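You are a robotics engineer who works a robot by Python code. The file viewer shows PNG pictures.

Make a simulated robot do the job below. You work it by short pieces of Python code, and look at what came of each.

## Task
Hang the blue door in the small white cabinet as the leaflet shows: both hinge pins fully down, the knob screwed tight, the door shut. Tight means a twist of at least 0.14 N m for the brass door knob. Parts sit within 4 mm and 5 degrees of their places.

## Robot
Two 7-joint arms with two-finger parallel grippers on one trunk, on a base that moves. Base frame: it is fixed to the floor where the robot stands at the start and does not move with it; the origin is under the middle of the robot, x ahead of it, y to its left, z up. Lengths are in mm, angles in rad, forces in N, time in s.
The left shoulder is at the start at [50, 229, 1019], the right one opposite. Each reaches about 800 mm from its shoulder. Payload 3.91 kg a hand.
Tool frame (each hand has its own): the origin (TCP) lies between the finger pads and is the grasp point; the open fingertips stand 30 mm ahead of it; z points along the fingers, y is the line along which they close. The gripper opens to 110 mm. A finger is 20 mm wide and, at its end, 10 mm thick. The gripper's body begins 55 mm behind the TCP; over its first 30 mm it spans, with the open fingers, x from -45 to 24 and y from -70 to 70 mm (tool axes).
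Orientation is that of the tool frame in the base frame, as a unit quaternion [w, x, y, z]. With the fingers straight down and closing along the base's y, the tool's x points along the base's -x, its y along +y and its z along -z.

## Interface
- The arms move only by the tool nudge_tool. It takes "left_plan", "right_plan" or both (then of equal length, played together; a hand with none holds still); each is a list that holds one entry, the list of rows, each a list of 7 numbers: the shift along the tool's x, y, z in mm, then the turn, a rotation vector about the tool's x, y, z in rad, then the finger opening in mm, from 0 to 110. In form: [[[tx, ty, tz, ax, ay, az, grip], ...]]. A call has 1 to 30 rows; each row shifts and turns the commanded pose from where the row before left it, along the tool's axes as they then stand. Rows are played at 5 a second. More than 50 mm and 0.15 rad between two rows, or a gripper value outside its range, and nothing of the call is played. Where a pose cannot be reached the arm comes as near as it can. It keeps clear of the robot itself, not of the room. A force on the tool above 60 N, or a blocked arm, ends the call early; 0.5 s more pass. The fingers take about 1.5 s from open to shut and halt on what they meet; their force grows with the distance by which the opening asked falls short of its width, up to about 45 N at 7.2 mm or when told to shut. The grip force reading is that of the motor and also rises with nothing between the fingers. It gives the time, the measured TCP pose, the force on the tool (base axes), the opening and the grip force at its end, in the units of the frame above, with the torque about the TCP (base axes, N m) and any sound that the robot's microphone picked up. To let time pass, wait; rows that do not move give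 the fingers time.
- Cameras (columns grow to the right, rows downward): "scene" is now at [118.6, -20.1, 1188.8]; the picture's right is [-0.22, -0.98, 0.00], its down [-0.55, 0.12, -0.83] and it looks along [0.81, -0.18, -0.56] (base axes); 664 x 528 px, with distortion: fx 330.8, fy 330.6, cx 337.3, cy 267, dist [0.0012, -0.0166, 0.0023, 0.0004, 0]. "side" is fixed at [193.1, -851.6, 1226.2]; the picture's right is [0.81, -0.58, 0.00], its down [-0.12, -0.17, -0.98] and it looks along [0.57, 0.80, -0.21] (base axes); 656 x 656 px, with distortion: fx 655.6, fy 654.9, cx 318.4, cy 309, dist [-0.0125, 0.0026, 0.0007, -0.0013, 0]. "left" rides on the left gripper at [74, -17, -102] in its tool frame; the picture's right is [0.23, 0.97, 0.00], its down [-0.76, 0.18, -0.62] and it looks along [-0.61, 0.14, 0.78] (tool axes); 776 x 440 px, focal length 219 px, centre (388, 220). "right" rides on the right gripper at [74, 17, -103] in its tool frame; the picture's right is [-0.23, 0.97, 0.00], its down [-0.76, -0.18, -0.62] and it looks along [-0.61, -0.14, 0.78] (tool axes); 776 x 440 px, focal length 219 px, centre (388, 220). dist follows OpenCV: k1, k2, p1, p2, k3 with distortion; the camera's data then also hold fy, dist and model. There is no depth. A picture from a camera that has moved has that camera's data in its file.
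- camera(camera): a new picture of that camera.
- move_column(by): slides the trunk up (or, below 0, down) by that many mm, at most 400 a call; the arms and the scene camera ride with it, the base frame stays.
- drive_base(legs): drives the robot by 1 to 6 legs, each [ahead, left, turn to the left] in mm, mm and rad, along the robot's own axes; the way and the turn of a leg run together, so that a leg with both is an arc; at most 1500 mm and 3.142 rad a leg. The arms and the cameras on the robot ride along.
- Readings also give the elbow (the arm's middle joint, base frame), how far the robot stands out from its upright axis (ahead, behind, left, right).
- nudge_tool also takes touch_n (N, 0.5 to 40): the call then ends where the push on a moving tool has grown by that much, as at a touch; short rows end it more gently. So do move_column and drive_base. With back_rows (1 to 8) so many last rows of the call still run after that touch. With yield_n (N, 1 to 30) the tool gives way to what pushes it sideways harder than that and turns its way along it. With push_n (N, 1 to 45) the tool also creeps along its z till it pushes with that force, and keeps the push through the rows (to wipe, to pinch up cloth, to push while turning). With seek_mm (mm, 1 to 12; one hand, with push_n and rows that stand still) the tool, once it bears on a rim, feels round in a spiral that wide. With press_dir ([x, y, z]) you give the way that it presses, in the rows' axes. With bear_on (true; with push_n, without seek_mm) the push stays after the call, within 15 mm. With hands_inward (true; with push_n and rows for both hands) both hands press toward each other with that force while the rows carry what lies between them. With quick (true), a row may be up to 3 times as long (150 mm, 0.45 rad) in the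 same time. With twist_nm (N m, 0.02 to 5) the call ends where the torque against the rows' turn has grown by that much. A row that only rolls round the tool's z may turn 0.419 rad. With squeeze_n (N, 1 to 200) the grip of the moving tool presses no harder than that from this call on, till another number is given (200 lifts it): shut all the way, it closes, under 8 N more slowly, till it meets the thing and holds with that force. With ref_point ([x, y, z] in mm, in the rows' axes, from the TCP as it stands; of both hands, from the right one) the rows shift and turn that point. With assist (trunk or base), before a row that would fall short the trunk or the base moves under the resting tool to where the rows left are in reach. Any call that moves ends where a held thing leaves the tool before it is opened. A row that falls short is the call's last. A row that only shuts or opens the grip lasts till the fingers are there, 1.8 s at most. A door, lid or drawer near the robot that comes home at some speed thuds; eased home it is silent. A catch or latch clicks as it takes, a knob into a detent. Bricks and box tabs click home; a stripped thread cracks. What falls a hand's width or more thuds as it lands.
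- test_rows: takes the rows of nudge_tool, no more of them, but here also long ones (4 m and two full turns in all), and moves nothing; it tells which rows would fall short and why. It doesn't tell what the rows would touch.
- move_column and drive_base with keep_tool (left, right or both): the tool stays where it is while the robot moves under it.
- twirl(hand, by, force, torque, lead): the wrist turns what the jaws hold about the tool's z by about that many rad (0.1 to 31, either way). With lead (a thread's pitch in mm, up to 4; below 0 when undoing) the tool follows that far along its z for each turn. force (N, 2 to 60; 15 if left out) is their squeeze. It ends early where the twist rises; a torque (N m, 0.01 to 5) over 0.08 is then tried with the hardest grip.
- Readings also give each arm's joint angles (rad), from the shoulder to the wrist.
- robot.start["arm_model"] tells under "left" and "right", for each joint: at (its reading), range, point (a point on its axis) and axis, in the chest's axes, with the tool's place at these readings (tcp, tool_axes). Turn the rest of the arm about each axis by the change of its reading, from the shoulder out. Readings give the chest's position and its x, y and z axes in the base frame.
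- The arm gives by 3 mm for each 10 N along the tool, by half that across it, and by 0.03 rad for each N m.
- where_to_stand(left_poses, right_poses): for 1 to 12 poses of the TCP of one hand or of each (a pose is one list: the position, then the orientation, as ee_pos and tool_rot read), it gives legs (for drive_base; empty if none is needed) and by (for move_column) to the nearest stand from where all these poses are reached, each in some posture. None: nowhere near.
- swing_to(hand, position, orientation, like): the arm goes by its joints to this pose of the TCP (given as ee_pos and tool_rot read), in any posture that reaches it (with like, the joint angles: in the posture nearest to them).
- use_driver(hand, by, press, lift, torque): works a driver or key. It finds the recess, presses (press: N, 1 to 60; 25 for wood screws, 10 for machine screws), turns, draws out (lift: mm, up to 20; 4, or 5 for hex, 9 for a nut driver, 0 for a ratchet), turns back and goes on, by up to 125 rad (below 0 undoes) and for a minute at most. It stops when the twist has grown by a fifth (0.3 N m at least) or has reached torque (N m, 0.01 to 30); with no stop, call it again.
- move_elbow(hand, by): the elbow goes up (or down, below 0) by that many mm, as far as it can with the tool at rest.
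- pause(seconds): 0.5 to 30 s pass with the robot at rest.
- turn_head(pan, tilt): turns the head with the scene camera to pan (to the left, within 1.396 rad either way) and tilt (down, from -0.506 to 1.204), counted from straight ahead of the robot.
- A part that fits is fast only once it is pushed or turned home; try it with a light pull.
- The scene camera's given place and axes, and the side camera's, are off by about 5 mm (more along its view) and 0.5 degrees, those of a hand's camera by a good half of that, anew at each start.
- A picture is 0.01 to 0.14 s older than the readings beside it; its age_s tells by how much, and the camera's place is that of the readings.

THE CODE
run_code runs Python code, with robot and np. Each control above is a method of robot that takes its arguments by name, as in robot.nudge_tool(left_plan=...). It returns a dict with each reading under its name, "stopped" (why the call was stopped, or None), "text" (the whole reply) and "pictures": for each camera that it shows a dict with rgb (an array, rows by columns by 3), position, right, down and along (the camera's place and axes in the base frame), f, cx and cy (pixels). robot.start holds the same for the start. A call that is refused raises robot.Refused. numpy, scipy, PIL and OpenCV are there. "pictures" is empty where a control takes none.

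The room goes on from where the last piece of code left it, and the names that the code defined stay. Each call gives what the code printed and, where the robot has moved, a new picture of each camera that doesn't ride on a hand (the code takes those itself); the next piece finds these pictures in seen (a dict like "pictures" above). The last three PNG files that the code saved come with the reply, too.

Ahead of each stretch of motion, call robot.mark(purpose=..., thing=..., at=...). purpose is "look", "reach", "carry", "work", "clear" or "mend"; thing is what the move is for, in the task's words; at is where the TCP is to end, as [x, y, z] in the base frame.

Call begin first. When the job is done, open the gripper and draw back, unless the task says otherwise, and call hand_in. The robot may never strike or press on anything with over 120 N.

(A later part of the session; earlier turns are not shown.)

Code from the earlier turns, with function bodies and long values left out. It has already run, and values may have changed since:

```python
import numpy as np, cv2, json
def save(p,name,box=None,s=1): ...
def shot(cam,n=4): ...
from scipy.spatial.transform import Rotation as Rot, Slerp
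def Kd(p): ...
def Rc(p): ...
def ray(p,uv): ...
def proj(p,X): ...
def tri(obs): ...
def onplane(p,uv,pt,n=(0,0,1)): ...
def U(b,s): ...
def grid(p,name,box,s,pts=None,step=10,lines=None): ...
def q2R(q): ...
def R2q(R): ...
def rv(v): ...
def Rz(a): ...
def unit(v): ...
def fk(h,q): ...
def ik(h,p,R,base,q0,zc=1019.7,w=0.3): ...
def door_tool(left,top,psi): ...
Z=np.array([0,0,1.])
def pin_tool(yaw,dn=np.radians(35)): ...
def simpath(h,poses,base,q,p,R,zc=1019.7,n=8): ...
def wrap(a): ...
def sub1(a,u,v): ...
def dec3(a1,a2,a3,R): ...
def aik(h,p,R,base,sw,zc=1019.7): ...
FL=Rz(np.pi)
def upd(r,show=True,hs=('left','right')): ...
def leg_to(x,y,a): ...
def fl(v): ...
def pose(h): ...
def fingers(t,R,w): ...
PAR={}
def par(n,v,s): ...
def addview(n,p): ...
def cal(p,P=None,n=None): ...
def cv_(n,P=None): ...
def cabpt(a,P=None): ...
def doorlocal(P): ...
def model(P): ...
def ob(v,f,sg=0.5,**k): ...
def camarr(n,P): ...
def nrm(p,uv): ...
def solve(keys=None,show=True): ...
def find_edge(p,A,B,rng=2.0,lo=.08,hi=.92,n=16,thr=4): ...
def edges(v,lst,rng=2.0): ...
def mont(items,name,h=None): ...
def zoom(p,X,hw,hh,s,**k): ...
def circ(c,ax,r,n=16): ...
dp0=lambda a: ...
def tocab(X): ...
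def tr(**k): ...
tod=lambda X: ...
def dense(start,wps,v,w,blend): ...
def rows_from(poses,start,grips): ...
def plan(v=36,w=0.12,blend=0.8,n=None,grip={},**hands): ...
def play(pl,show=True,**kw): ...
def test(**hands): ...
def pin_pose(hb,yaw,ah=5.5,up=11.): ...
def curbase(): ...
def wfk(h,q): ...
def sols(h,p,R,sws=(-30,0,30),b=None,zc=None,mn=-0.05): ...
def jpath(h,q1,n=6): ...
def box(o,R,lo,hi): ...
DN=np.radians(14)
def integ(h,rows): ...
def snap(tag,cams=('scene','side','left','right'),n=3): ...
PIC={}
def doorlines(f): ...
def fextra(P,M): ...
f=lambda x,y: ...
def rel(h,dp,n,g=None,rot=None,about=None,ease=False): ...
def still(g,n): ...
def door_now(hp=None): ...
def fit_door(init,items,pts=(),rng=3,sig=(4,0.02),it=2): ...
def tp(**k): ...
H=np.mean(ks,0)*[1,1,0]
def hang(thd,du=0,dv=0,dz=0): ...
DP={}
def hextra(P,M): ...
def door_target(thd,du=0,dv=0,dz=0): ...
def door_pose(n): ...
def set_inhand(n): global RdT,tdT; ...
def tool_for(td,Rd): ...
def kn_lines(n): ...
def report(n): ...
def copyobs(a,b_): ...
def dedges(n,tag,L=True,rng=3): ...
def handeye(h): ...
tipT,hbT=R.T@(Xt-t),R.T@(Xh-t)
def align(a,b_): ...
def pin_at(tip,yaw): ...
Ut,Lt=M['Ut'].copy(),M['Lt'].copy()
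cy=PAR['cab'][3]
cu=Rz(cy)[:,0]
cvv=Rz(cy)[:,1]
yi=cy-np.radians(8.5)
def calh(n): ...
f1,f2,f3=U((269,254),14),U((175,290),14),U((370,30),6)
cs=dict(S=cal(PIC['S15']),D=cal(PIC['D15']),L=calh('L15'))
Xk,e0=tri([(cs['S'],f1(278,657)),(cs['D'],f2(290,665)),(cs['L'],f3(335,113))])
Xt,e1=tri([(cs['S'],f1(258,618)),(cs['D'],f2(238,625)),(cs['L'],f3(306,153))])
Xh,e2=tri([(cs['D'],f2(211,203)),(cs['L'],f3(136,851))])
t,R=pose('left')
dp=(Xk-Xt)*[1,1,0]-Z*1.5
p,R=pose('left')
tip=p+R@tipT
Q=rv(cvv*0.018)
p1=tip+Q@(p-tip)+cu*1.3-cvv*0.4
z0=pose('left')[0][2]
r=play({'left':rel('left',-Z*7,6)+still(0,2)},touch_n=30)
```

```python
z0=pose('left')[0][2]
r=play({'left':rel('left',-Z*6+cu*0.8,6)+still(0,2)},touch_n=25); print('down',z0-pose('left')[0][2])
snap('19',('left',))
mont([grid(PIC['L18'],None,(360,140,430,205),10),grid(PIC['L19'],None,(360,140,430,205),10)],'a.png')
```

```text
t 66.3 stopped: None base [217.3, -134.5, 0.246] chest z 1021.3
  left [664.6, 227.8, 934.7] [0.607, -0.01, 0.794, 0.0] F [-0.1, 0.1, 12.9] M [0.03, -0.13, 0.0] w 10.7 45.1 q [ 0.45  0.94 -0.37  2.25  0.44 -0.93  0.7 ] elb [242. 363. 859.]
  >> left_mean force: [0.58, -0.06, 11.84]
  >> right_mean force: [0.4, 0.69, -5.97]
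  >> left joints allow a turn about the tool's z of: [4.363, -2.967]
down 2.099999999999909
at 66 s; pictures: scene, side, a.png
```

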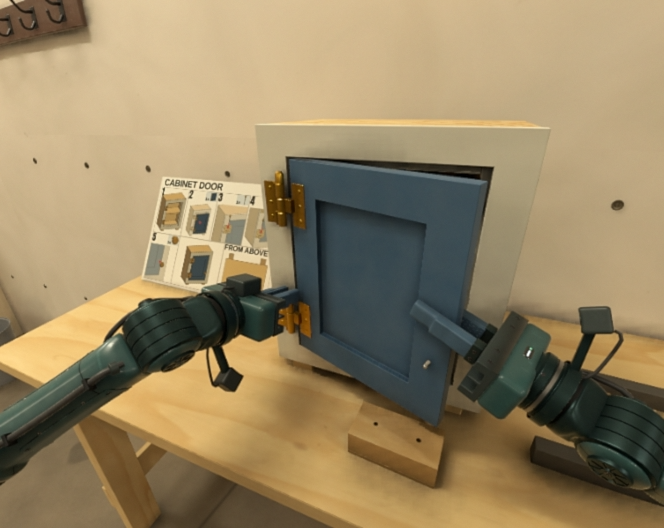

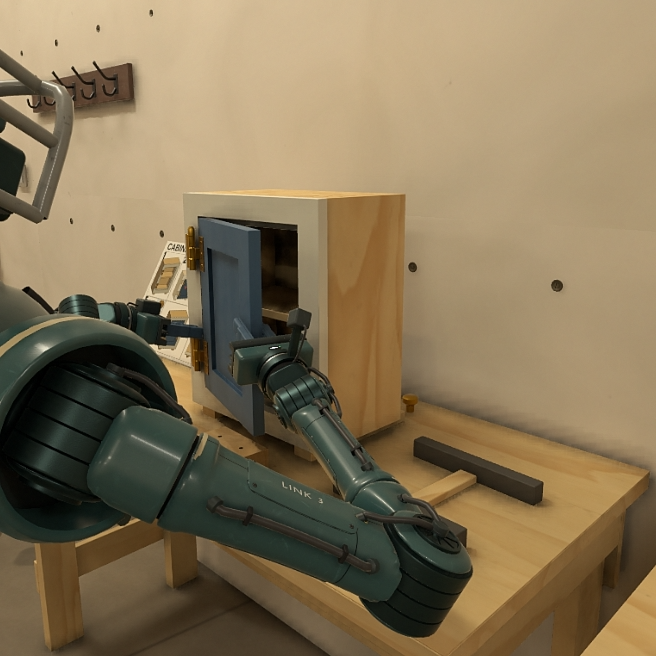

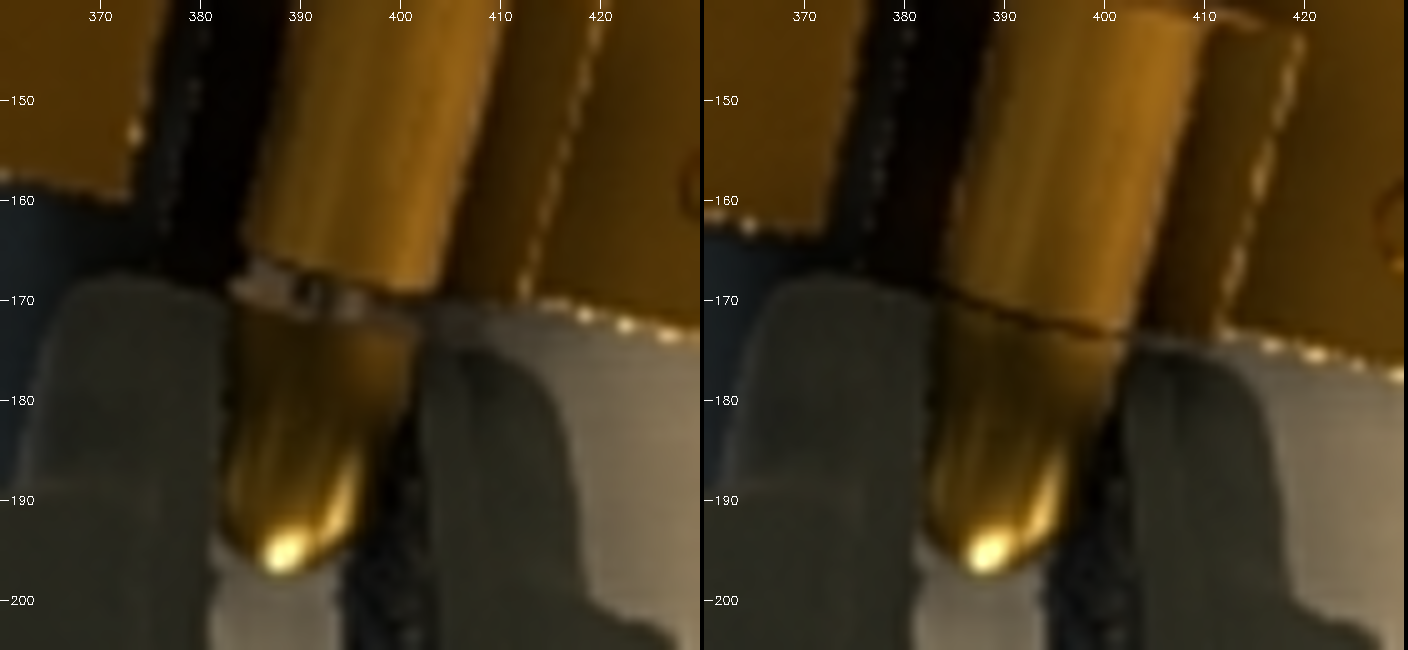

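```python
snap('20',('side',),8)
Kt,e=tr(R3=(368.5,24),D1=(410.3,397.5)); print(Kt,tocab(Kt))
grid(cal(PIC['D20']),'a.png',(385,385,435,430),20)
Wh,e=tr(S2=U((0,60),3)(1256,295),S1=(582.1,199.5),D1=(557,285.7)); print('wall',tocab(Wh))
def ktool(hd,pt):
    return pin_tool(cy+np.radians(hd),np.radians(pt))@FL
kc=Kt*[1,1,0]+Z*783; Rk=ktool(79,35); pk=kc-19*Rk[:,2]
ks_=cabpt([-115,-390,0])*[1,1,0]+Z*783; Rs_=ktool(85,35); ps_=ks_-19*Rs_[:,2]
print(robot.where_to_stand(right_poses=[fl(pk)+R2q(Rk)])['text'])
pr,Rr=pose('right'); td,Rd=door_pose('g'); pw=pr-Rd[:,1]*75
Rsc=pin_tool(cy,0); psc=cabpt([-50,-233,100])
for u_,v_,hd in((-505,-300,45),(-485,-280,35)):
    c=cabpt([u_,v_,0]); bb=(c[0],c[1],cy+np.radians(hd)); print('STAND',np.round(bb,2))
    for nm,h,p,R in(('withdrawn','right',pw,Rr),('knob','right',pk,Rk),('set','right',ps_,Rs_),('regrasp','left',ks_+Z*20,pin_tool(cy,np.pi/2)),('screw','left',psc,Rsc)):
        print(' ',nm); sols(h,p,R,(-30,0,30),b=bb,mn=0.05)
```

```text
[1029.149   15.466  788.229] [ 293.297 -258.022  -31.198]
wall [ 361.175 -503.331  210.476]
legs: [[75.0, -75.0, 0.0], [0.0, 0.0, 1.047]]
by: -100.0
STAND [ 247.84 -153.62    0.95]
  withdrawn
  knob
   -30 0.73 [ 0.81  1.   -0.48  0.77  1.9  -1.14  1.89] [ 752. -284.  914.] [1024. -156.  903.]
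   -30 0.73 [ 0.81  1.   -0.48  0.77 -1.24  1.14 -1.25] [ 752. -284.  914.] [1024. -156.  903.]
   0 0.73 [ 1.11  1.13 -1.23  0.77 -0.69  0.98 -1.38] [ 764. -295.  961.] [1024. -156.  903.]
   0 0.41 [ 1.11  1.13 -1.23  0.77  2.45 -0.98  1.76] [ 764. -295.  961.] [1024. -156.  903.]
   30 0.45 [ 1.55  1.11 -2.11  0.77 -0.07  0.91 -1.6 ] [ 771. -281. 1008.] [1024. -156.  903.]
  set
   -30 0.09 [-0.92  0.24  1.06  2.42  1.76 -1.37  2.07] [ 401. -487.  834.] [ 660. -351.  903.]
   -30 0.09 [-0.92  0.24  1.06  2.42 -1.38  1.37 -1.07] [ 401. -487.  834.] [ 660. -351.  903.]
   30 0.09 [ 1.26  2.42 -2.03  2.42  2.56 -0.51  1.4 ] [ 516. -548. 1079.] [ 660. -351.  903.]
   30 0.09 [ 1.26  2.42 -2.03  2.42 -0.58  0.51 -1.74] [ 516. -548. 1079.] [ 660. -351.  903.]
  regrasp
  screw
   -30 0.20 [ 1.01 -0.2  -1.53  1.73 -0.41 -1.09  1.32] [306. 179. 862.] [499. -45. 919.]
   -30 0.13 [ 1.01 -0.2  -1.53  1.73  2.73  1.09 -1.83] [306. 179. 862.] [499. -45. 919.]
   0 0.16 [ 1.41 -0.24 -1.79  1.73 -0.24 -1.23  1.73] [337. 204. 969.] [499. -45. 919.]
STAND [ 264.38 -130.68    0.77]
  withdrawn
  knob
   -30 0.68 [ 1.01  0.83 -0.71  0.71  1.91 -1.14  1.88] [ 752. -283.  918.] [1024. -156.  903.]
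   -30 0.68 [ 1.01  0.83 -0.71  0.71 -1.23  1.14 -1.26] [ 752. -283.  918.] [1024. -156.  903.]
   0 0.68 [ 1.25  0.92 -1.38  0.71 -0.68  0.99 -1.38] [ 763. -293.  961.] [1024. -156.  903.]
   0 0.40 [ 1.25  0.92 -1.38  0.71  2.46 -0.99  1.76] [ 763. -293.  961.] [1024. -156.  903.]
   30 0.46 [ 1.54  0.89 -2.1   0.71 -0.07  0.92 -1.59] [ 769. -280. 1004.] [1024. -156.  903.]
  set
   -30 0.08 [-0.87  0.41  0.91  2.43  1.73 -1.33  2.11] [ 409. -502.  834.] [ 660. -351.  903.]
   -30 0.08 [-0.87  0.41  0.91  2.43 -1.41  1.33 -1.03] [ 409. -502.  834.] [ 660. -351.  903.]
   0 0.08 [ 1.81  2.43 -2.19  2.43  1.97 -0.85  1.96] [ 454. -564.  956.] [ 660. -351.  903.]
   0 0.08 [ 1.81  2.43 -2.19  2.43 -1.17  0.85 -1.19] [ 454. -564.  956.] [ 660. -351.  903.]
   30 0.08 [ 1.18  2.2  -1.92  2.43  2.57 -0.46  1.43] [ 530. -557. 1079.] [ 660. -351.  903.]
   30 0.08 [ 1.18  2.2  -1.92  2.43 -0.57  0.46 -1.71] [ 530. -557. 1079.] [ 660. -351.  903.]
  regrasp
  screw
   -30 0.31 [ 0.99 -0.09 -1.53  1.89 -0.46 -1.3   1.31] [359. 213. 855.] [499. -45. 919.]
   -30 0.18 [ 0.99 -0.09 -1.53  1.89  2.68  1.3  -1.83] [359. 213. 855.] [499. -45. 919.]
   0 0.27 [ 1.41 -0.13 -1.81  1.89 -0.24 -1.45  1.72] [398. 234. 968.] [499. -45. 919.]
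   30 0.12 [ 1.81 -0.28 -2.04  1.89  0.02 -1.5   2.15] [ 418.  195. 1082.] [499. -45. 919.]
at 66 s; pictures: scene, side, a.png
```

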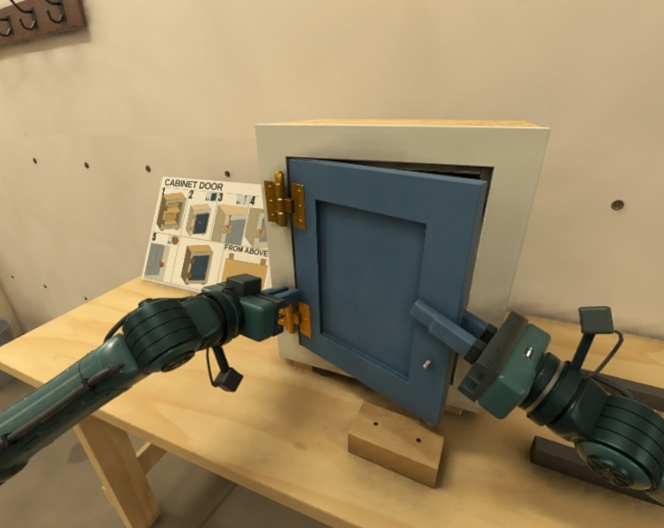

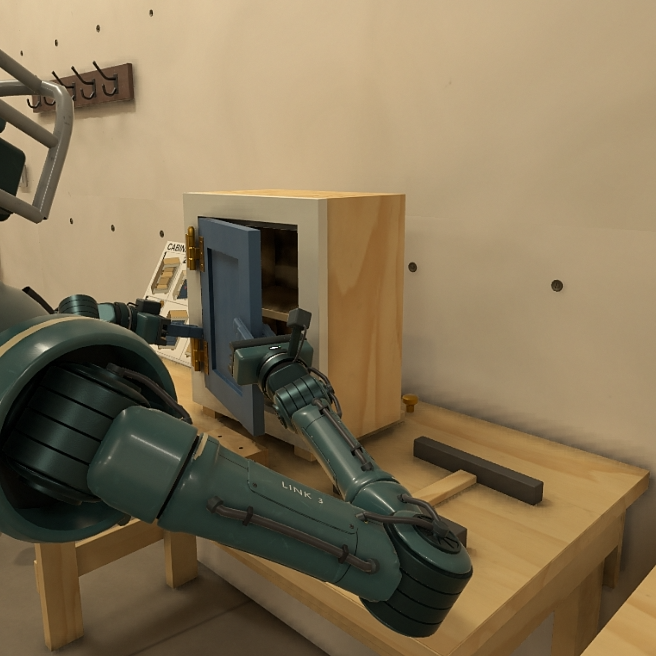

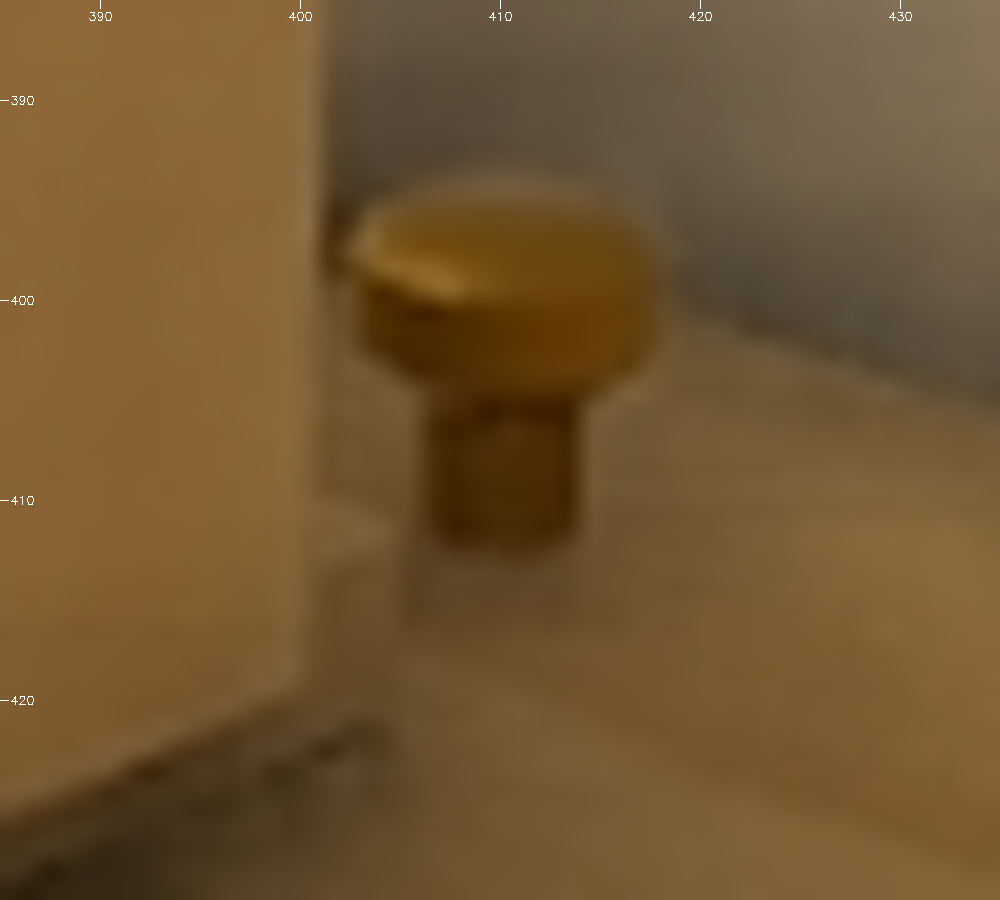

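```python
pl_,Rl_=pose('left'); pr,Rr=pose('right'); td,Rd=door_pose('g')
def push_pose(thd,gap,yaw):
    t_,R_=door_target(thd); R=pin_tool(yaw,DN); c=t_+R_@[-gap,-226,185]
    return c-R@[-10,9,30],R
Rmid=Slerp([0,1],Rot.from_matrix([Rr,Rk]))(0.4).as_matrix()
wR=[(pr-Rd[:,1]*85,Rr),(cabpt([-80,-405,140]),Rmid),(cabpt([30,-415,105]),Rk),(cabpt([130,-400,80]),Rk)]
wL=[(pl_-Rz(yi)[:,0]*26+Z*2,Rl_),pin_pose(H+Z*960-45*cu-90*cvv,-0.35),push_pose(19,22,-0.5)]
test(left=wL+[push_pose(0,0,-0.3)],right=wR)
robot.mark(purpose='clear',thing='lower hinge pin (left hand) and blue door (right hand)',at=fl(wR[0][0]))
r=play({'left':rel('left',Z*6,2,g=[0,18])+still(18,2),'right':still(46,4)})
snap('21',('scene','side'))
mont([zoom(cal(PIC['S21']),Ut-Z*10,20,42,10),zoom(cal(PIC['D21']),Ut-Z*10,18,42,10),grid(PIC['S21'],None,(390,270,530,440),5)],'a.png')
```

```text
every row is in reach
t 68.1 stopped: None base [217.3, -134.5, 0.246] chest z 1021.2
  left [662.4, 227.8, 933.4] [0.602, -0.009, 0.799, -0.001] F [1.2, 0.2, 3.3] M [0.03, -0.09, 0.0] w 17.7 0.2 q [ 0.45  0.95 -0.37  2.25  0.46 -0.95  0.7 ] elb [247. 364. 859.]
  right [667.6, -15.1, 981.6] [-0.518, 0.456, 0.386, 0.612] F [0.1, -0.2, 0.4] M [0.0, 0.0, 0.04] w 45.7 0.0 q [ 0.9   0.72 -1.08  2.01  0.72  0.09 -2.73] elb [ 562. -480.  874.]
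  >> left_mean force: [-0.45, 0.25, 2.36]
  >> right_mean force: [0.13, 0.17, -0.01]
  >> left joints allow a turn about the tool's z of: [4.363, -3.142]
  >> right joints allow a turn about the tool's z of: [6.283, -2.269]
at 68 s; pictures: scene, side, a.png
```

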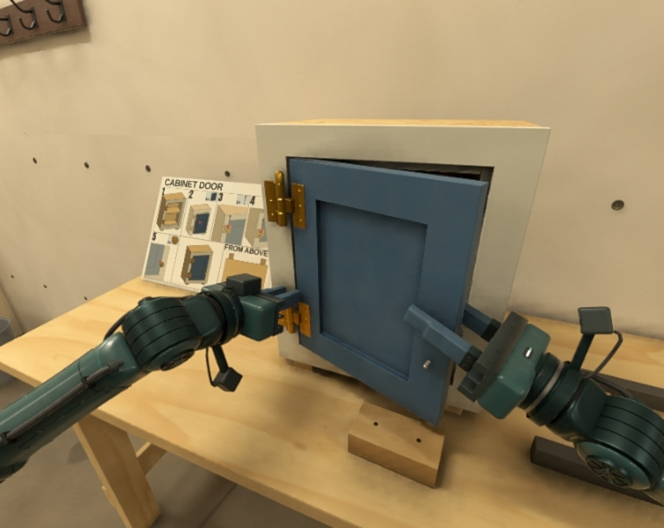

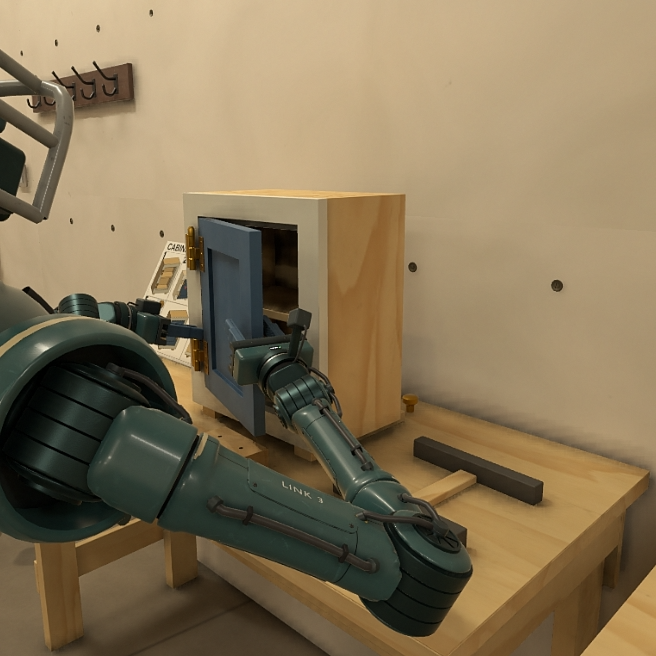

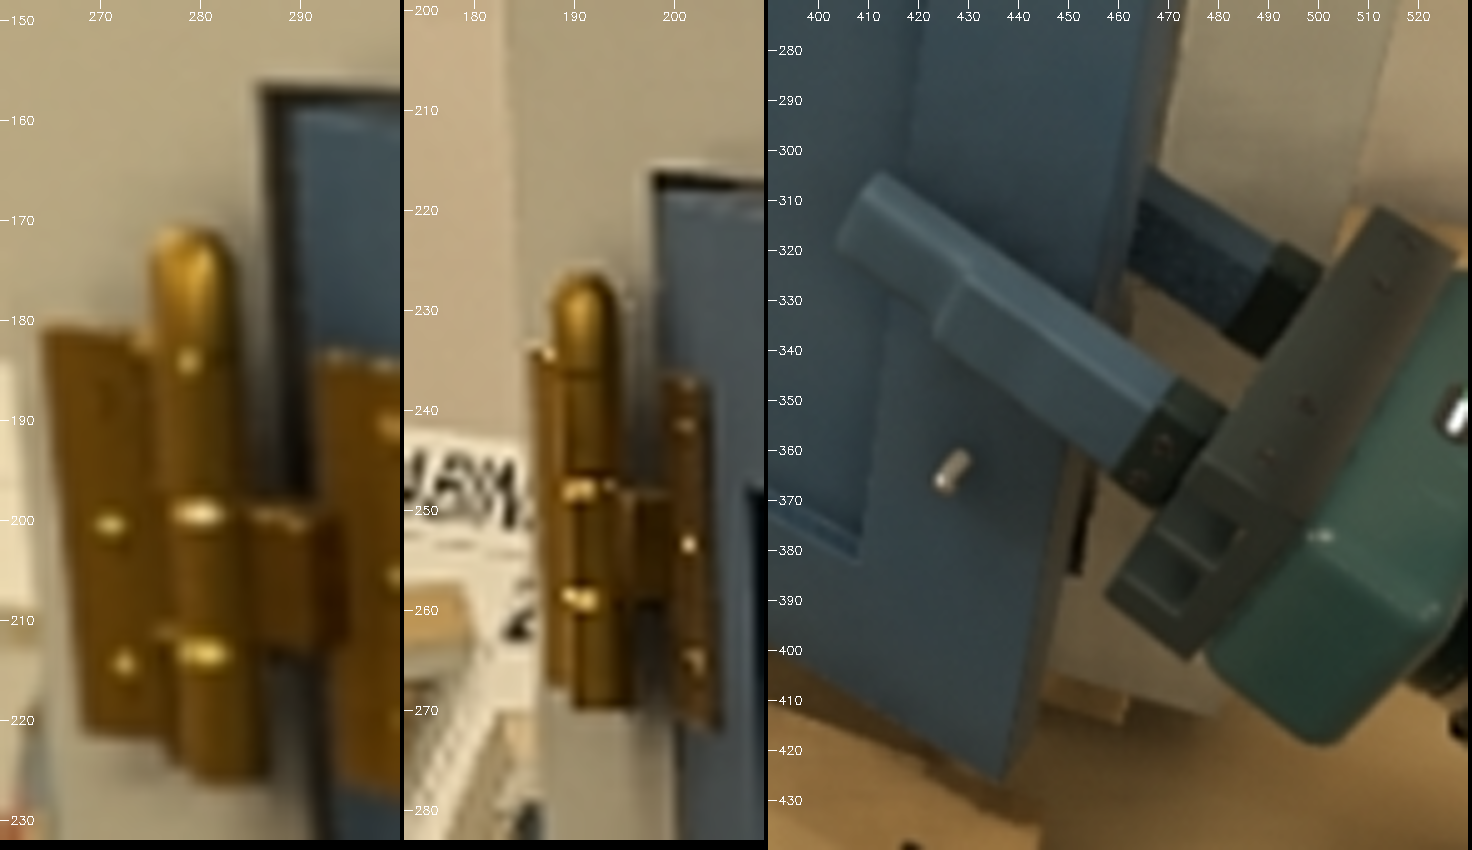

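```python
pl_,Rl_=pose('left')
def push_pose(thd,gap,yaw):
    t_,R_=door_target(thd); R=pin_tool(yaw,DN); c=t_+R_@[-gap,-224,185]
    return c-R@[-10,17,30],R
wL=[(pl_-Rz(yi)[:,0]*30+Z*12,Rl_),pin_pose(H+Z*960-55*cu-90*cvv,-0.4),push_pose(19,18,-0.5)]
pl=plan(left=wL,right=wR,v=20,w=0.08,blend=0.6)
A_,B_=integ('left',pl['left']),integ('right',pl['right'])
cl=max((((a[0]+a[1]@[sx,sy,30])-td)@Rd)[0] for a in A_[4:] for sx in(-10,10) for sy in(-19,19))
print(len(A_),'hands',min(np.linalg.norm(a[0]-c[0]) for a,c in zip(A_,B_)),'left to door',cl)
def cabdist(X):
    c=tocab(X); return np.linalg.norm(np.maximum(0,np.maximum(np.array([0,-304.3,-60])-c,c-np.array([207,45,360]))),axis=-1)
BODY=np.array([[x,y,z] for x in(-24,24) for y in(-70,0,70) for z in(-55,-80,-105)]+[[-45,0,-60],[74,17,-103],[0,33,30],[0,-33,30]],float)
cr=min(cabdist(p+BODY@R.T).min() for p,R in B_); print('right to cabinet',cr,cabdist(pr+BODY@Rr.T).min())
assert cl<-8 and cr>10
tx=robot.test_rows(left_plan=[pl['left']],right_plan=[pl['right']])['text']; print(tx); assert tx.startswith('every')
robot.mark(purpose='reach',thing='blue door (left hand) and brass door knob (right hand)',at=fl(wL[-1][0]))
r=play(pl)
robot.mark(purpose='work',thing='blue door',at=fl(push_pose(0,0,-0.3)[0]))
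r=play(plan(left=[push_pose(19,0,-0.48),push_pose(10,0,-0.39),push_pose(0,-4,-0.3)],v=5,w=0.03),touch_n=7)
t,R=pose('left'); print('finger corner',tocab(t+R@[-10,17,30]))
snap('22')
grid(cal(PIC['S22']),'a.png',(240,110,560,430),4,step=20);grid(cal(PIC['D22']),'b.png',(160,180,340,440),5,step=20);
```

```text
24 hands 253.62031355228973 left to door -19.115952708026818
right to cabinet 18.97474859707019 17.115541599765216
every row is in reach
t 73.9 stopped: None base [217.3, -134.5, 0.246] chest z 1020.0
  left [607.2, -0.4, 1006.5] [0.596, 0.193, 0.765, -0.153] F [0.4, -0.4, 0.2] M [-0.02, -0.02, -0.02] w 17.7 0.0 q [ 0.87  0.58 -0.7   2.47  0.62 -1.24  0.66] elb [380. 307. 860.]
  right [890.3, -151.5, 899.0] [-0.321, 0.638, 0.617, 0.329] F [0.0, -0.4, -0.1] M [-0.04, -0.02, 0.03] w 45.7 0.0 q [ 1.69  0.62 -1.88  0.93 -0.42  1.04 -1.34] elb [ 616. -440. 1045.]
  >> left joints allow a turn about the tool's z of: [5.585, -2.443]
  >> right joints allow a turn about the tool's z of: [4.538, -1.745]
t 78.3 stopped: stopped in row 19 (left hand): the force on the tool changed by as much as was asked; the commanded pose now lies on the row's line, as far along as the tool got base [217.4, -134.5, 0.246] chest z 1020.1
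  left [683.3, -7.5, 1007.4] [0.606, 0.13, 0.778, -0.102] F [-3.2, 0.3, -1.3] M [0.02, 0.01, 0.05] w 17.9 0.0 q [ 0.95  0.41 -0.79  2.23  0.4  -1.29  0.69] elb [418. 266. 862.]
  >> left joints allow a turn about the tool's z of: [5.585, -2.094]
  >> stopped in row 19 (left hand): the force on the tool changed by as much as was asked; the commanded pose now lies on the row's line, as far along as the tool got
finger corner [ -15.948 -225.322  190.312]
at 78 s; pictures: scene, side, a.png, b.png
```

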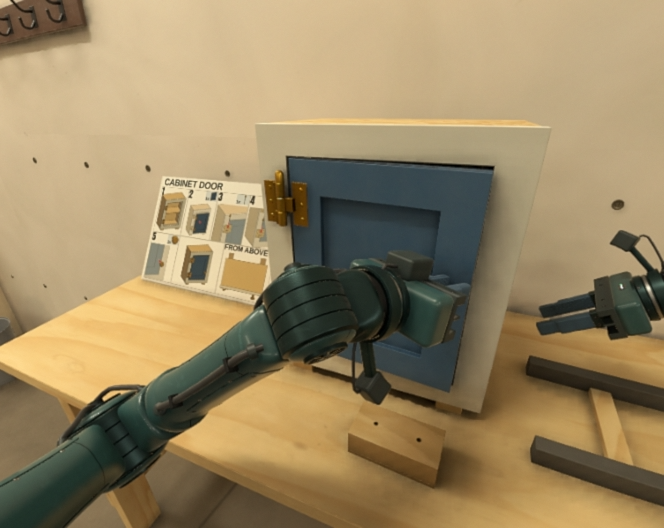

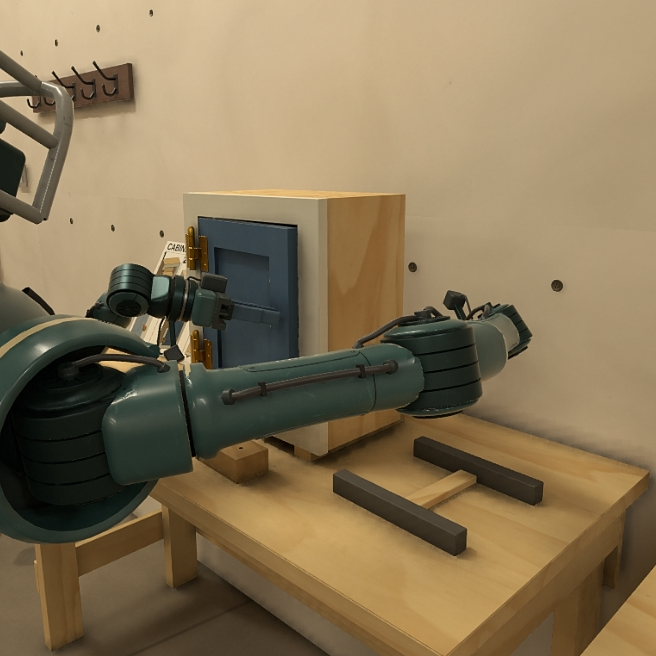

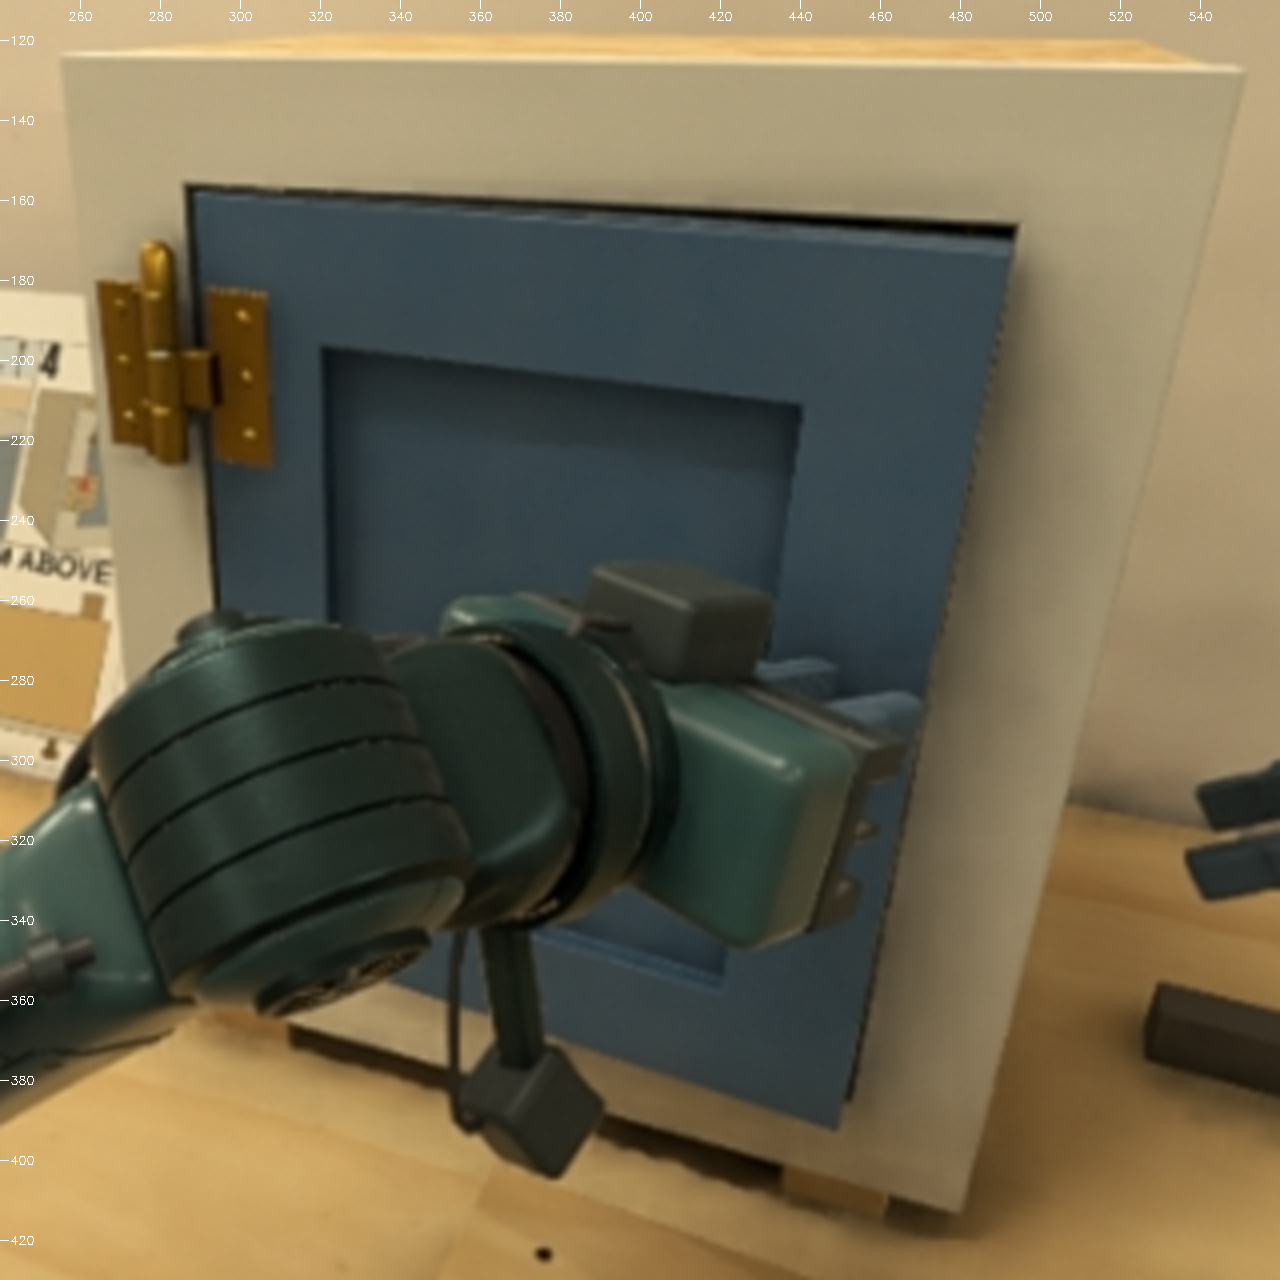

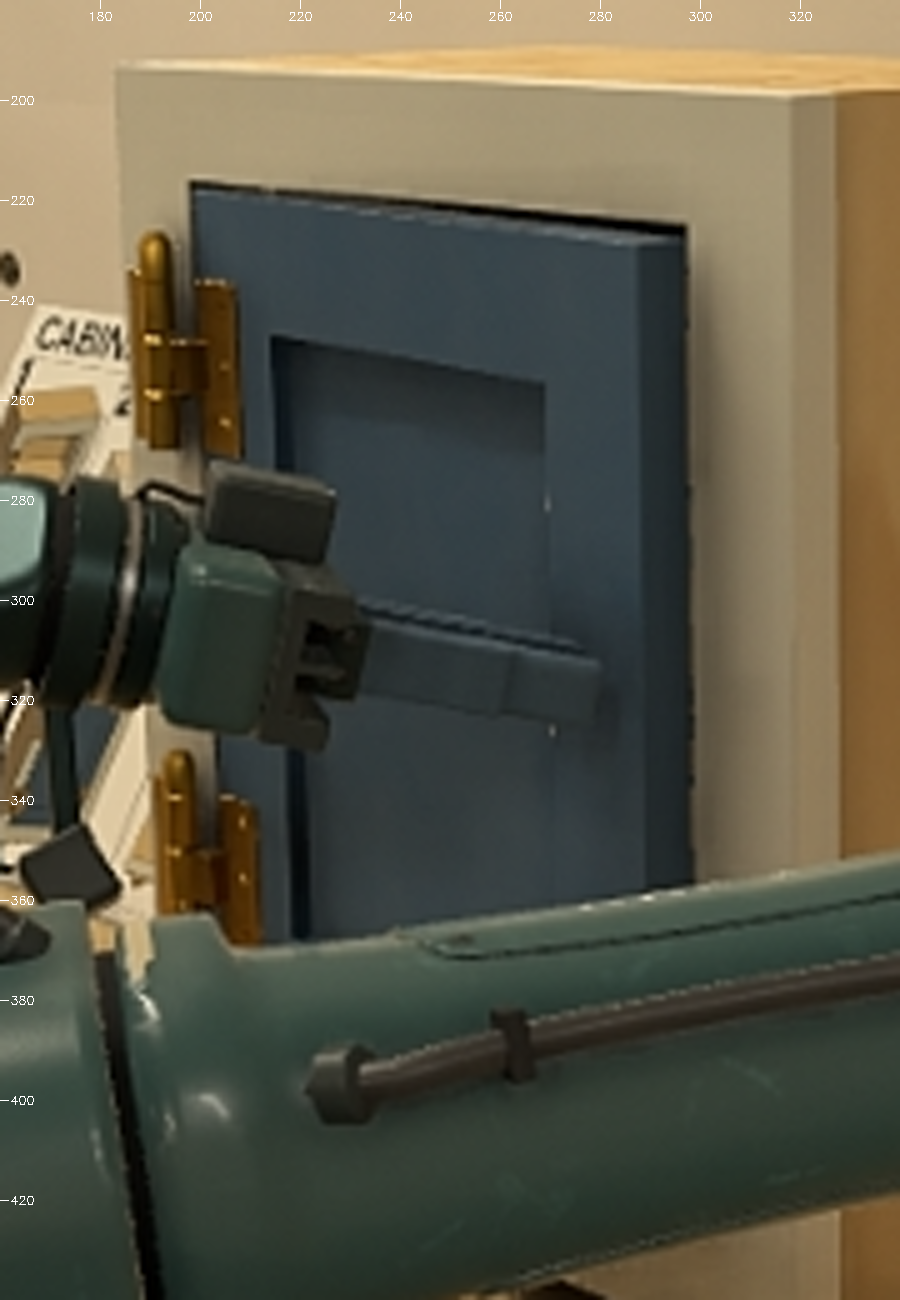

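```python
tg=door_target(4,0,0,-1); DP['h']=tg[1]; par('h',np.r_[tg[0],0,0,0],[1,1,1,.01,.005,.02])
for n in('L22','S22','D22'): addview(n,PIC[n])
edges('S22','TL:BL:.02:.3 TR:BR:.05:.55 BL:BR:.7:.8 oTL:oTR'); edges('D22','oTL:oTR TR:BR:.05:.55'); edges('L22','TR:BR:.4:.65',3); solve(['v_L22','v_S22'],False)
for i in range(2):
    edges('S22','hFL:hNL:.02:.45 hNL:hNR:.8:.97 hpFL:hpFR hpFL:hpNL:.05:.45 hFLb:hFRb:.3:.95',2)
    edges('D22','hpFL:hpNL:.05:.2 hpFL:hpFR hFR:hNR:.05:.6 hFLb:hFRb:.4:.9',2)
    edges('L22','hpFR:hpNR:.55:.75',3)
    solve(['h','v_L22','v_S22'],False)
report('h'); M=model(PAR)
for k in('NL','FL','NR','NRb','FR','FRb'): print(k,tocab(M['h'+k]))
print(PAR['cabd'])
td,Rd=door_pose('h')
grid(cv_('L22'),'a.png',(0,0,776,440),2,step=40)
mont([zoom(cv_('S22'),M['hNR'],30,30,12),zoom(cv_('S22'),M['hFR'],30,30,12)],'b.png')
```

```text
no edge S22 hFL:hNL:.02:.45
U door knuckle - gap centre (u,v,z) [ 0.94 -0.31  0.8 ]
L door knuckle - gap centre (u,v,z) [0.75 0.9  0.8 ]
door up [ 0.001 -0.006  1.   ] open deg 4.2
NL [-0.139 -2.27   4.685]
FL [  0.18   -4.284 318.628]
NR [ -18.622 -255.899    3.077]
NRb [  -0.134 -257.246    3.05 ]
FR [ -18.303 -257.913  317.02 ]
FRb [   0.185 -259.26   316.992]
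[259.529 320.203  44.786  39.442 206.774]
at 78 s; pictures: a.png, b.png
```

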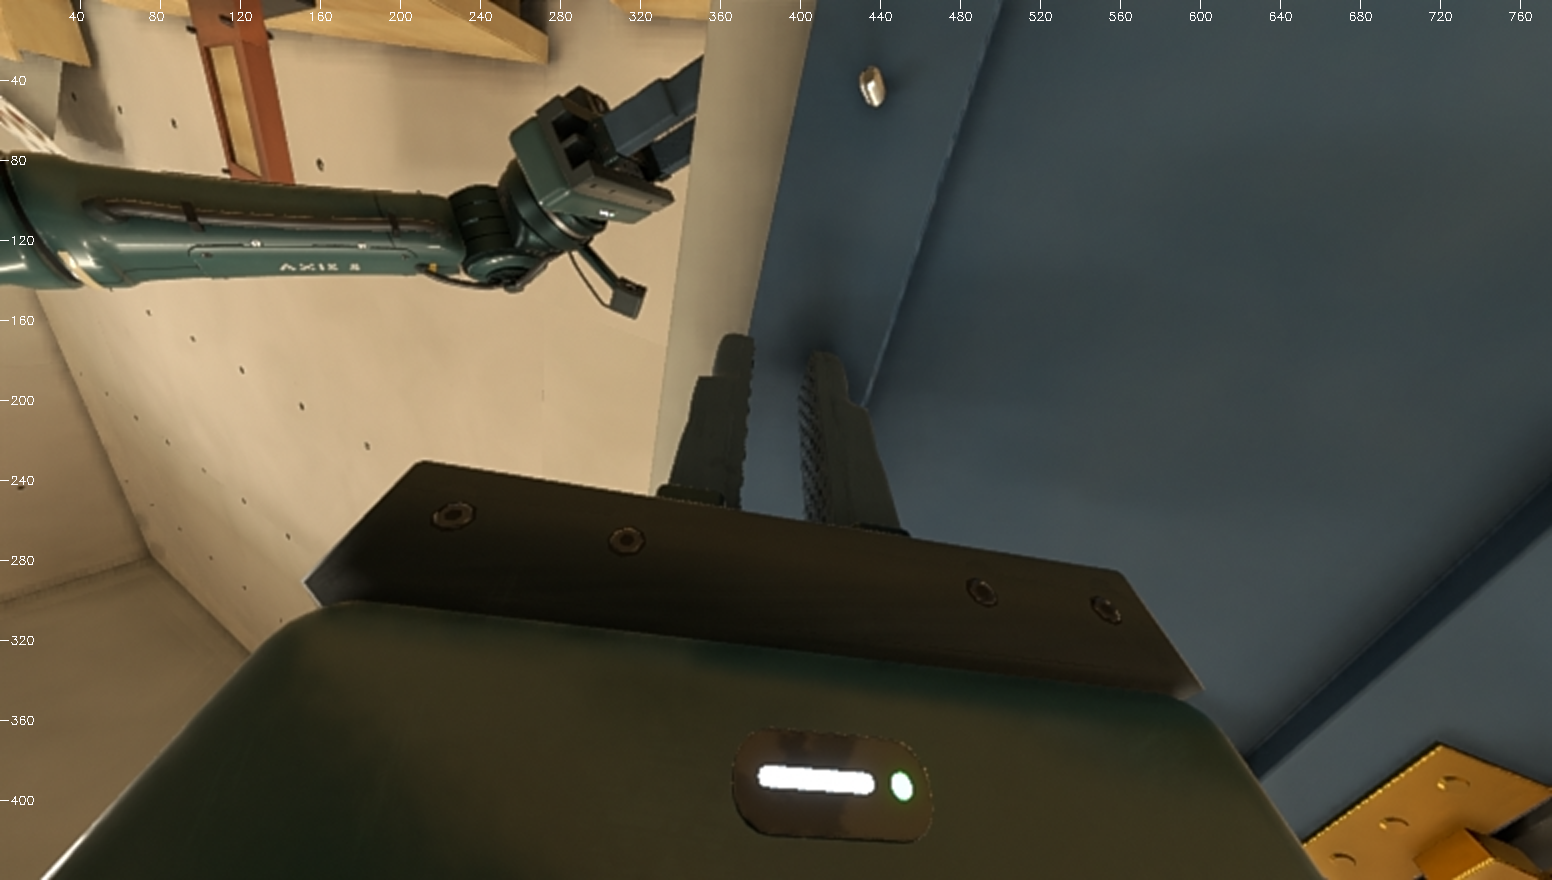

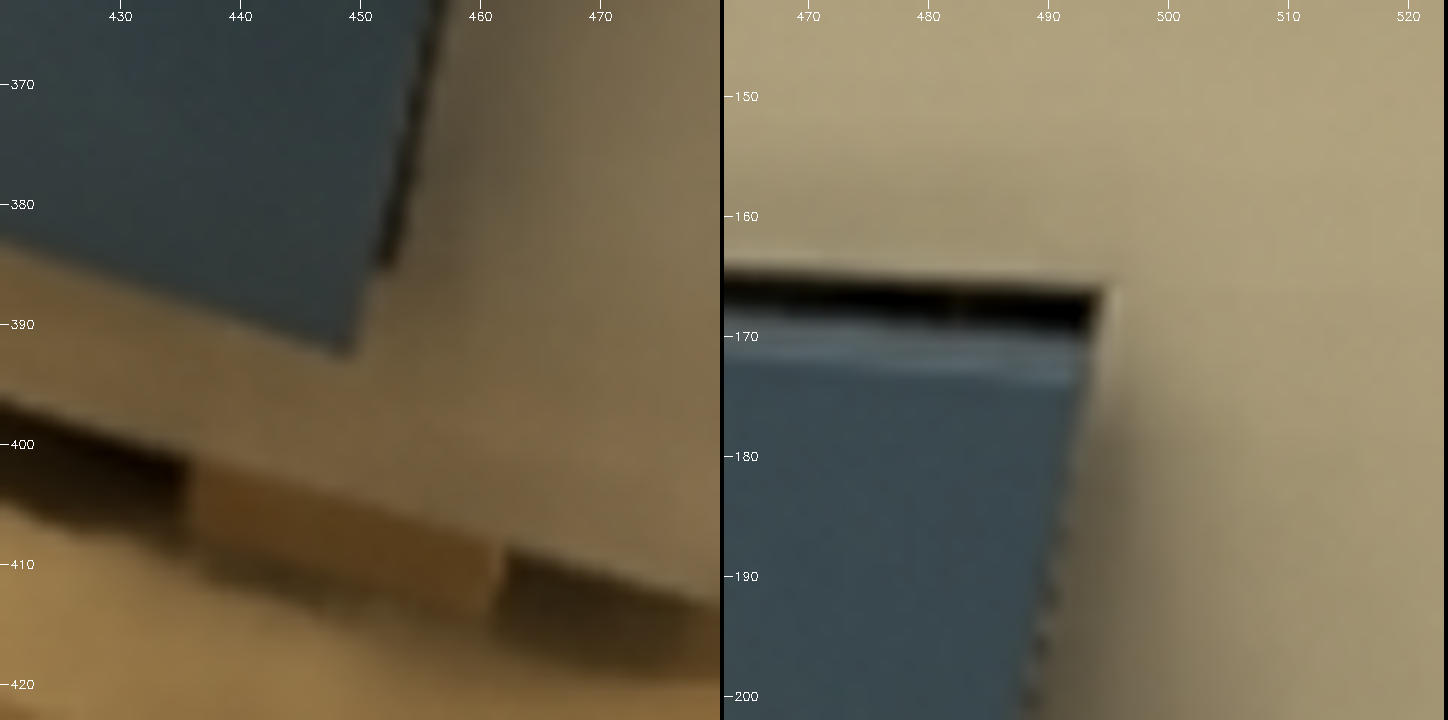

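```python
p,R=pose('left')
ps=[(p+cu*a+Z*b_+cvv*c,R) for a,b_,c in((1.5,0.5,0.2),(2.5,1.5,0.6),(3,3,1.2),(3.3,4.5,1.8),(3.6,6,2.4),(4,7.5,3),(5,8,3.2),(6,8,3.2))]
r=play({'left':rows_from(ps,(p,R),[18]*8)},touch_n=22)
t,R=pose('left'); print('finger corner',tocab(t+R@[-10,17,30]))
snap('23',('scene','side'))
mont([zoom(cal(PIC['S23']),M['hFR'],30,30,10),grid(PIC['D23'],None,(180,200,320,320),5)],'b.png')
```

```text
t 80.3 stopped: None base [217.3, -134.5, 0.246] chest z 1020.1
  left [689.1, -4.0, 1013.9] [0.608, 0.127, 0.777, -0.101] F [0.3, 0.9, -0.4] M [-0.01, 0.0, 0.03] w 17.7 0.1 q [ 0.97  0.4  -0.78  2.21  0.42 -1.28  0.68] elb [423. 264. 865.]
  >> left joints allow a turn about the tool's z of: [5.585, -2.269]
finger corner [  -9.672 -222.571  196.936]
at 80 s; pictures: scene, side, b.png
```

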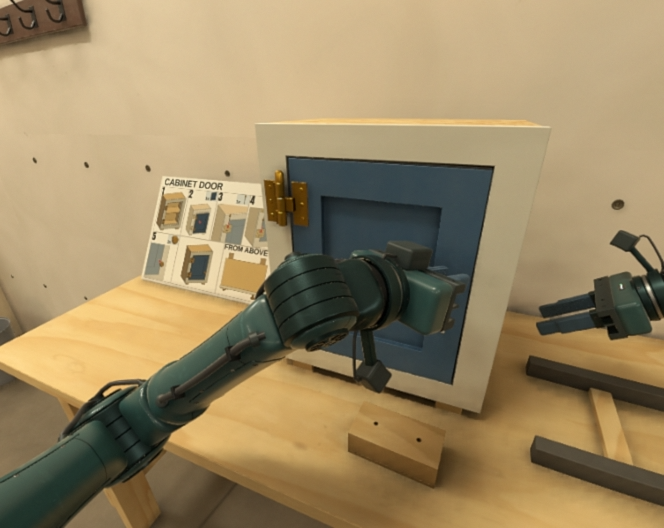

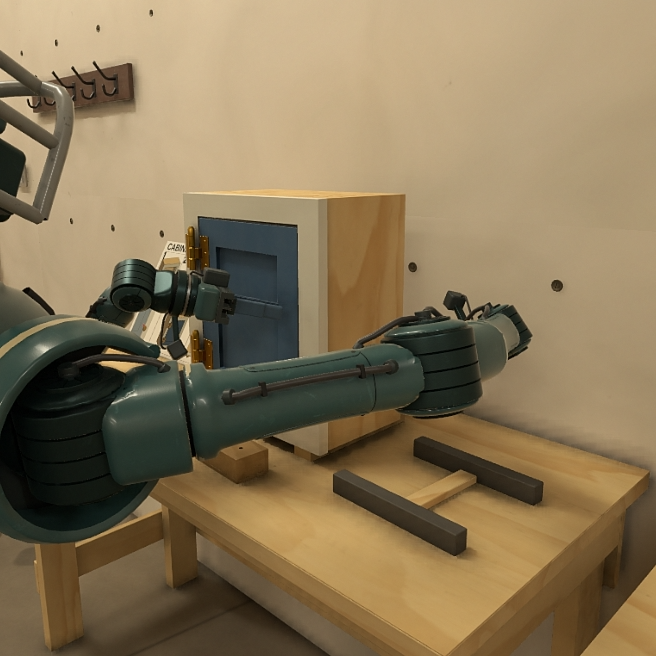

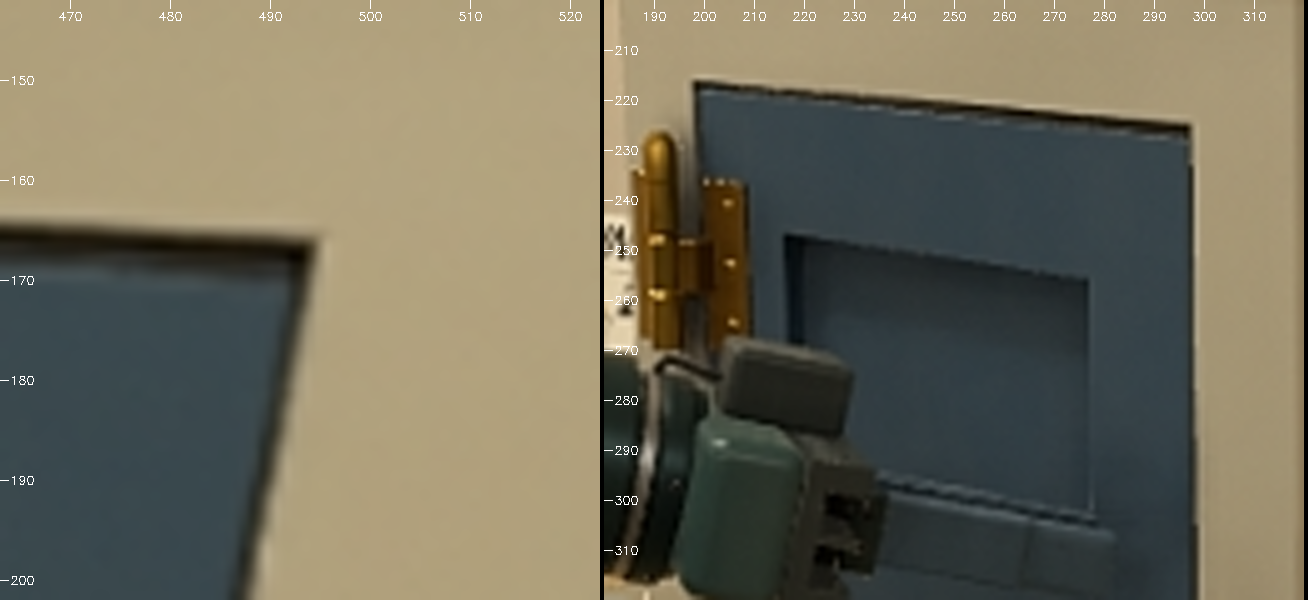

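```python
p,R=pose('left'); gl=(p-cu*50+cvv*15,Rz(-0.1)@R)
b0,_=curbase(); c=cabpt([-485,-285,0]); b1=(c[0],c[1],cy+np.radians(35))
G=np.array([gl[0]+gl[1]@a for a in([-10,19,30],[-10,-19,30],[-24,70,-55])])
for s in(0,.25,.5,1):
    bb=np.array(b0)*(1-s)+np.array(b1)*s; print(tocab((G-[b0[0],b0[1],0])@Rz(bb[2]-b0[2]).T+[bb[0],bb[1],0])[:,:2].round().tolist())
robot.mark(purpose='clear',thing='blue door',at=fl(gl[0]))
r=play(plan(left=[gl],v=16))
robot.mark(purpose='reach',thing='brass door knob',at=fl(pk))
r=upd(robot.drive_base(legs=[leg_to(*b1)],keep_tool='right'))
snap('24')
hz=unit(Rk[:,2]*[1,1,0]); wK=[(cabpt([262,-385,45]),Rk),(pk-Rk[:,2]*60+Z*8,Rk),(pk,Rk)]
test(right=wK)
for p,R in wK: X=p+BODY@R.T; print('cab',cabdist(X).min(),'wall',361-tocab(X)[:,0].max(),'z',X[:,2].min())
grid(cal(PIC['R24']),'a.png',(0,0,776,440),2,step=40,lines=[circ(Kt,Z,14),circ(Kt-Z*28.5,Z,7)]);
```

```text
[[-59.0, -209.0], [-80.0, -241.0], [-96.0, -123.0]]
[[-60.0, -150.0], [-76.0, -184.0], [-108.0, -70.0]]
[[-68.0, -93.0], [-81.0, -129.0], [-127.0, -20.0]]
[[-108.0, 10.0], [-111.0, -28.0], [-184.0, 66.0]]
t 81.9 stopped: None base [217.3, -134.5, 0.246] chest z 1020.1
  left [637.4, 2.9, 1014.2] [0.603, 0.169, 0.769, -0.131] F [-0.3, -0.1, -0.2] M [0.02, 0.0, 0.01] w 17.7 0.1 q [ 0.91  0.52 -0.71  2.38  0.56 -1.27  0.65] elb [395. 293. 862.]
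  >> left joints allow a turn about the tool's z of: [5.585, -2.443]
t 86.9 stopped: None base [267.8, -134.8, 0.777] chest z 1019.3
  left [558.3, 194.6, 1013.6] [0.615, -0.039, 0.787, 0.032] F [0.0, -0.2, 0.8] M [0.03, -0.02, -0.03] w 17.7 0.1 q [ 0.91  0.52 -0.71  2.38  0.56 -1.27  0.65] elb [203. 323. 862.]
  right [888.1, -147.8, 898.4] [-0.321, 0.635, 0.62, 0.329] F [-0.3, 0.7, -1.0] M [0.03, -0.03, 0.02] w 45.7 0.0 q [ 2.    1.74 -1.97  1.73 -0.88  0.96 -1.  ] elb [ 658. -502.  998.]
every row is in reach
cab 57.211356032318626 wall 36.25603893718852 z 847.2198605777562
cab 34.60191528067469 wall 17.306742564758622 z 819.1052453812013
cab 8.00874677892629 wall 7.928647846873048 z 776.6906592001385
at 87 s; pictures: scene, side, a.png
```

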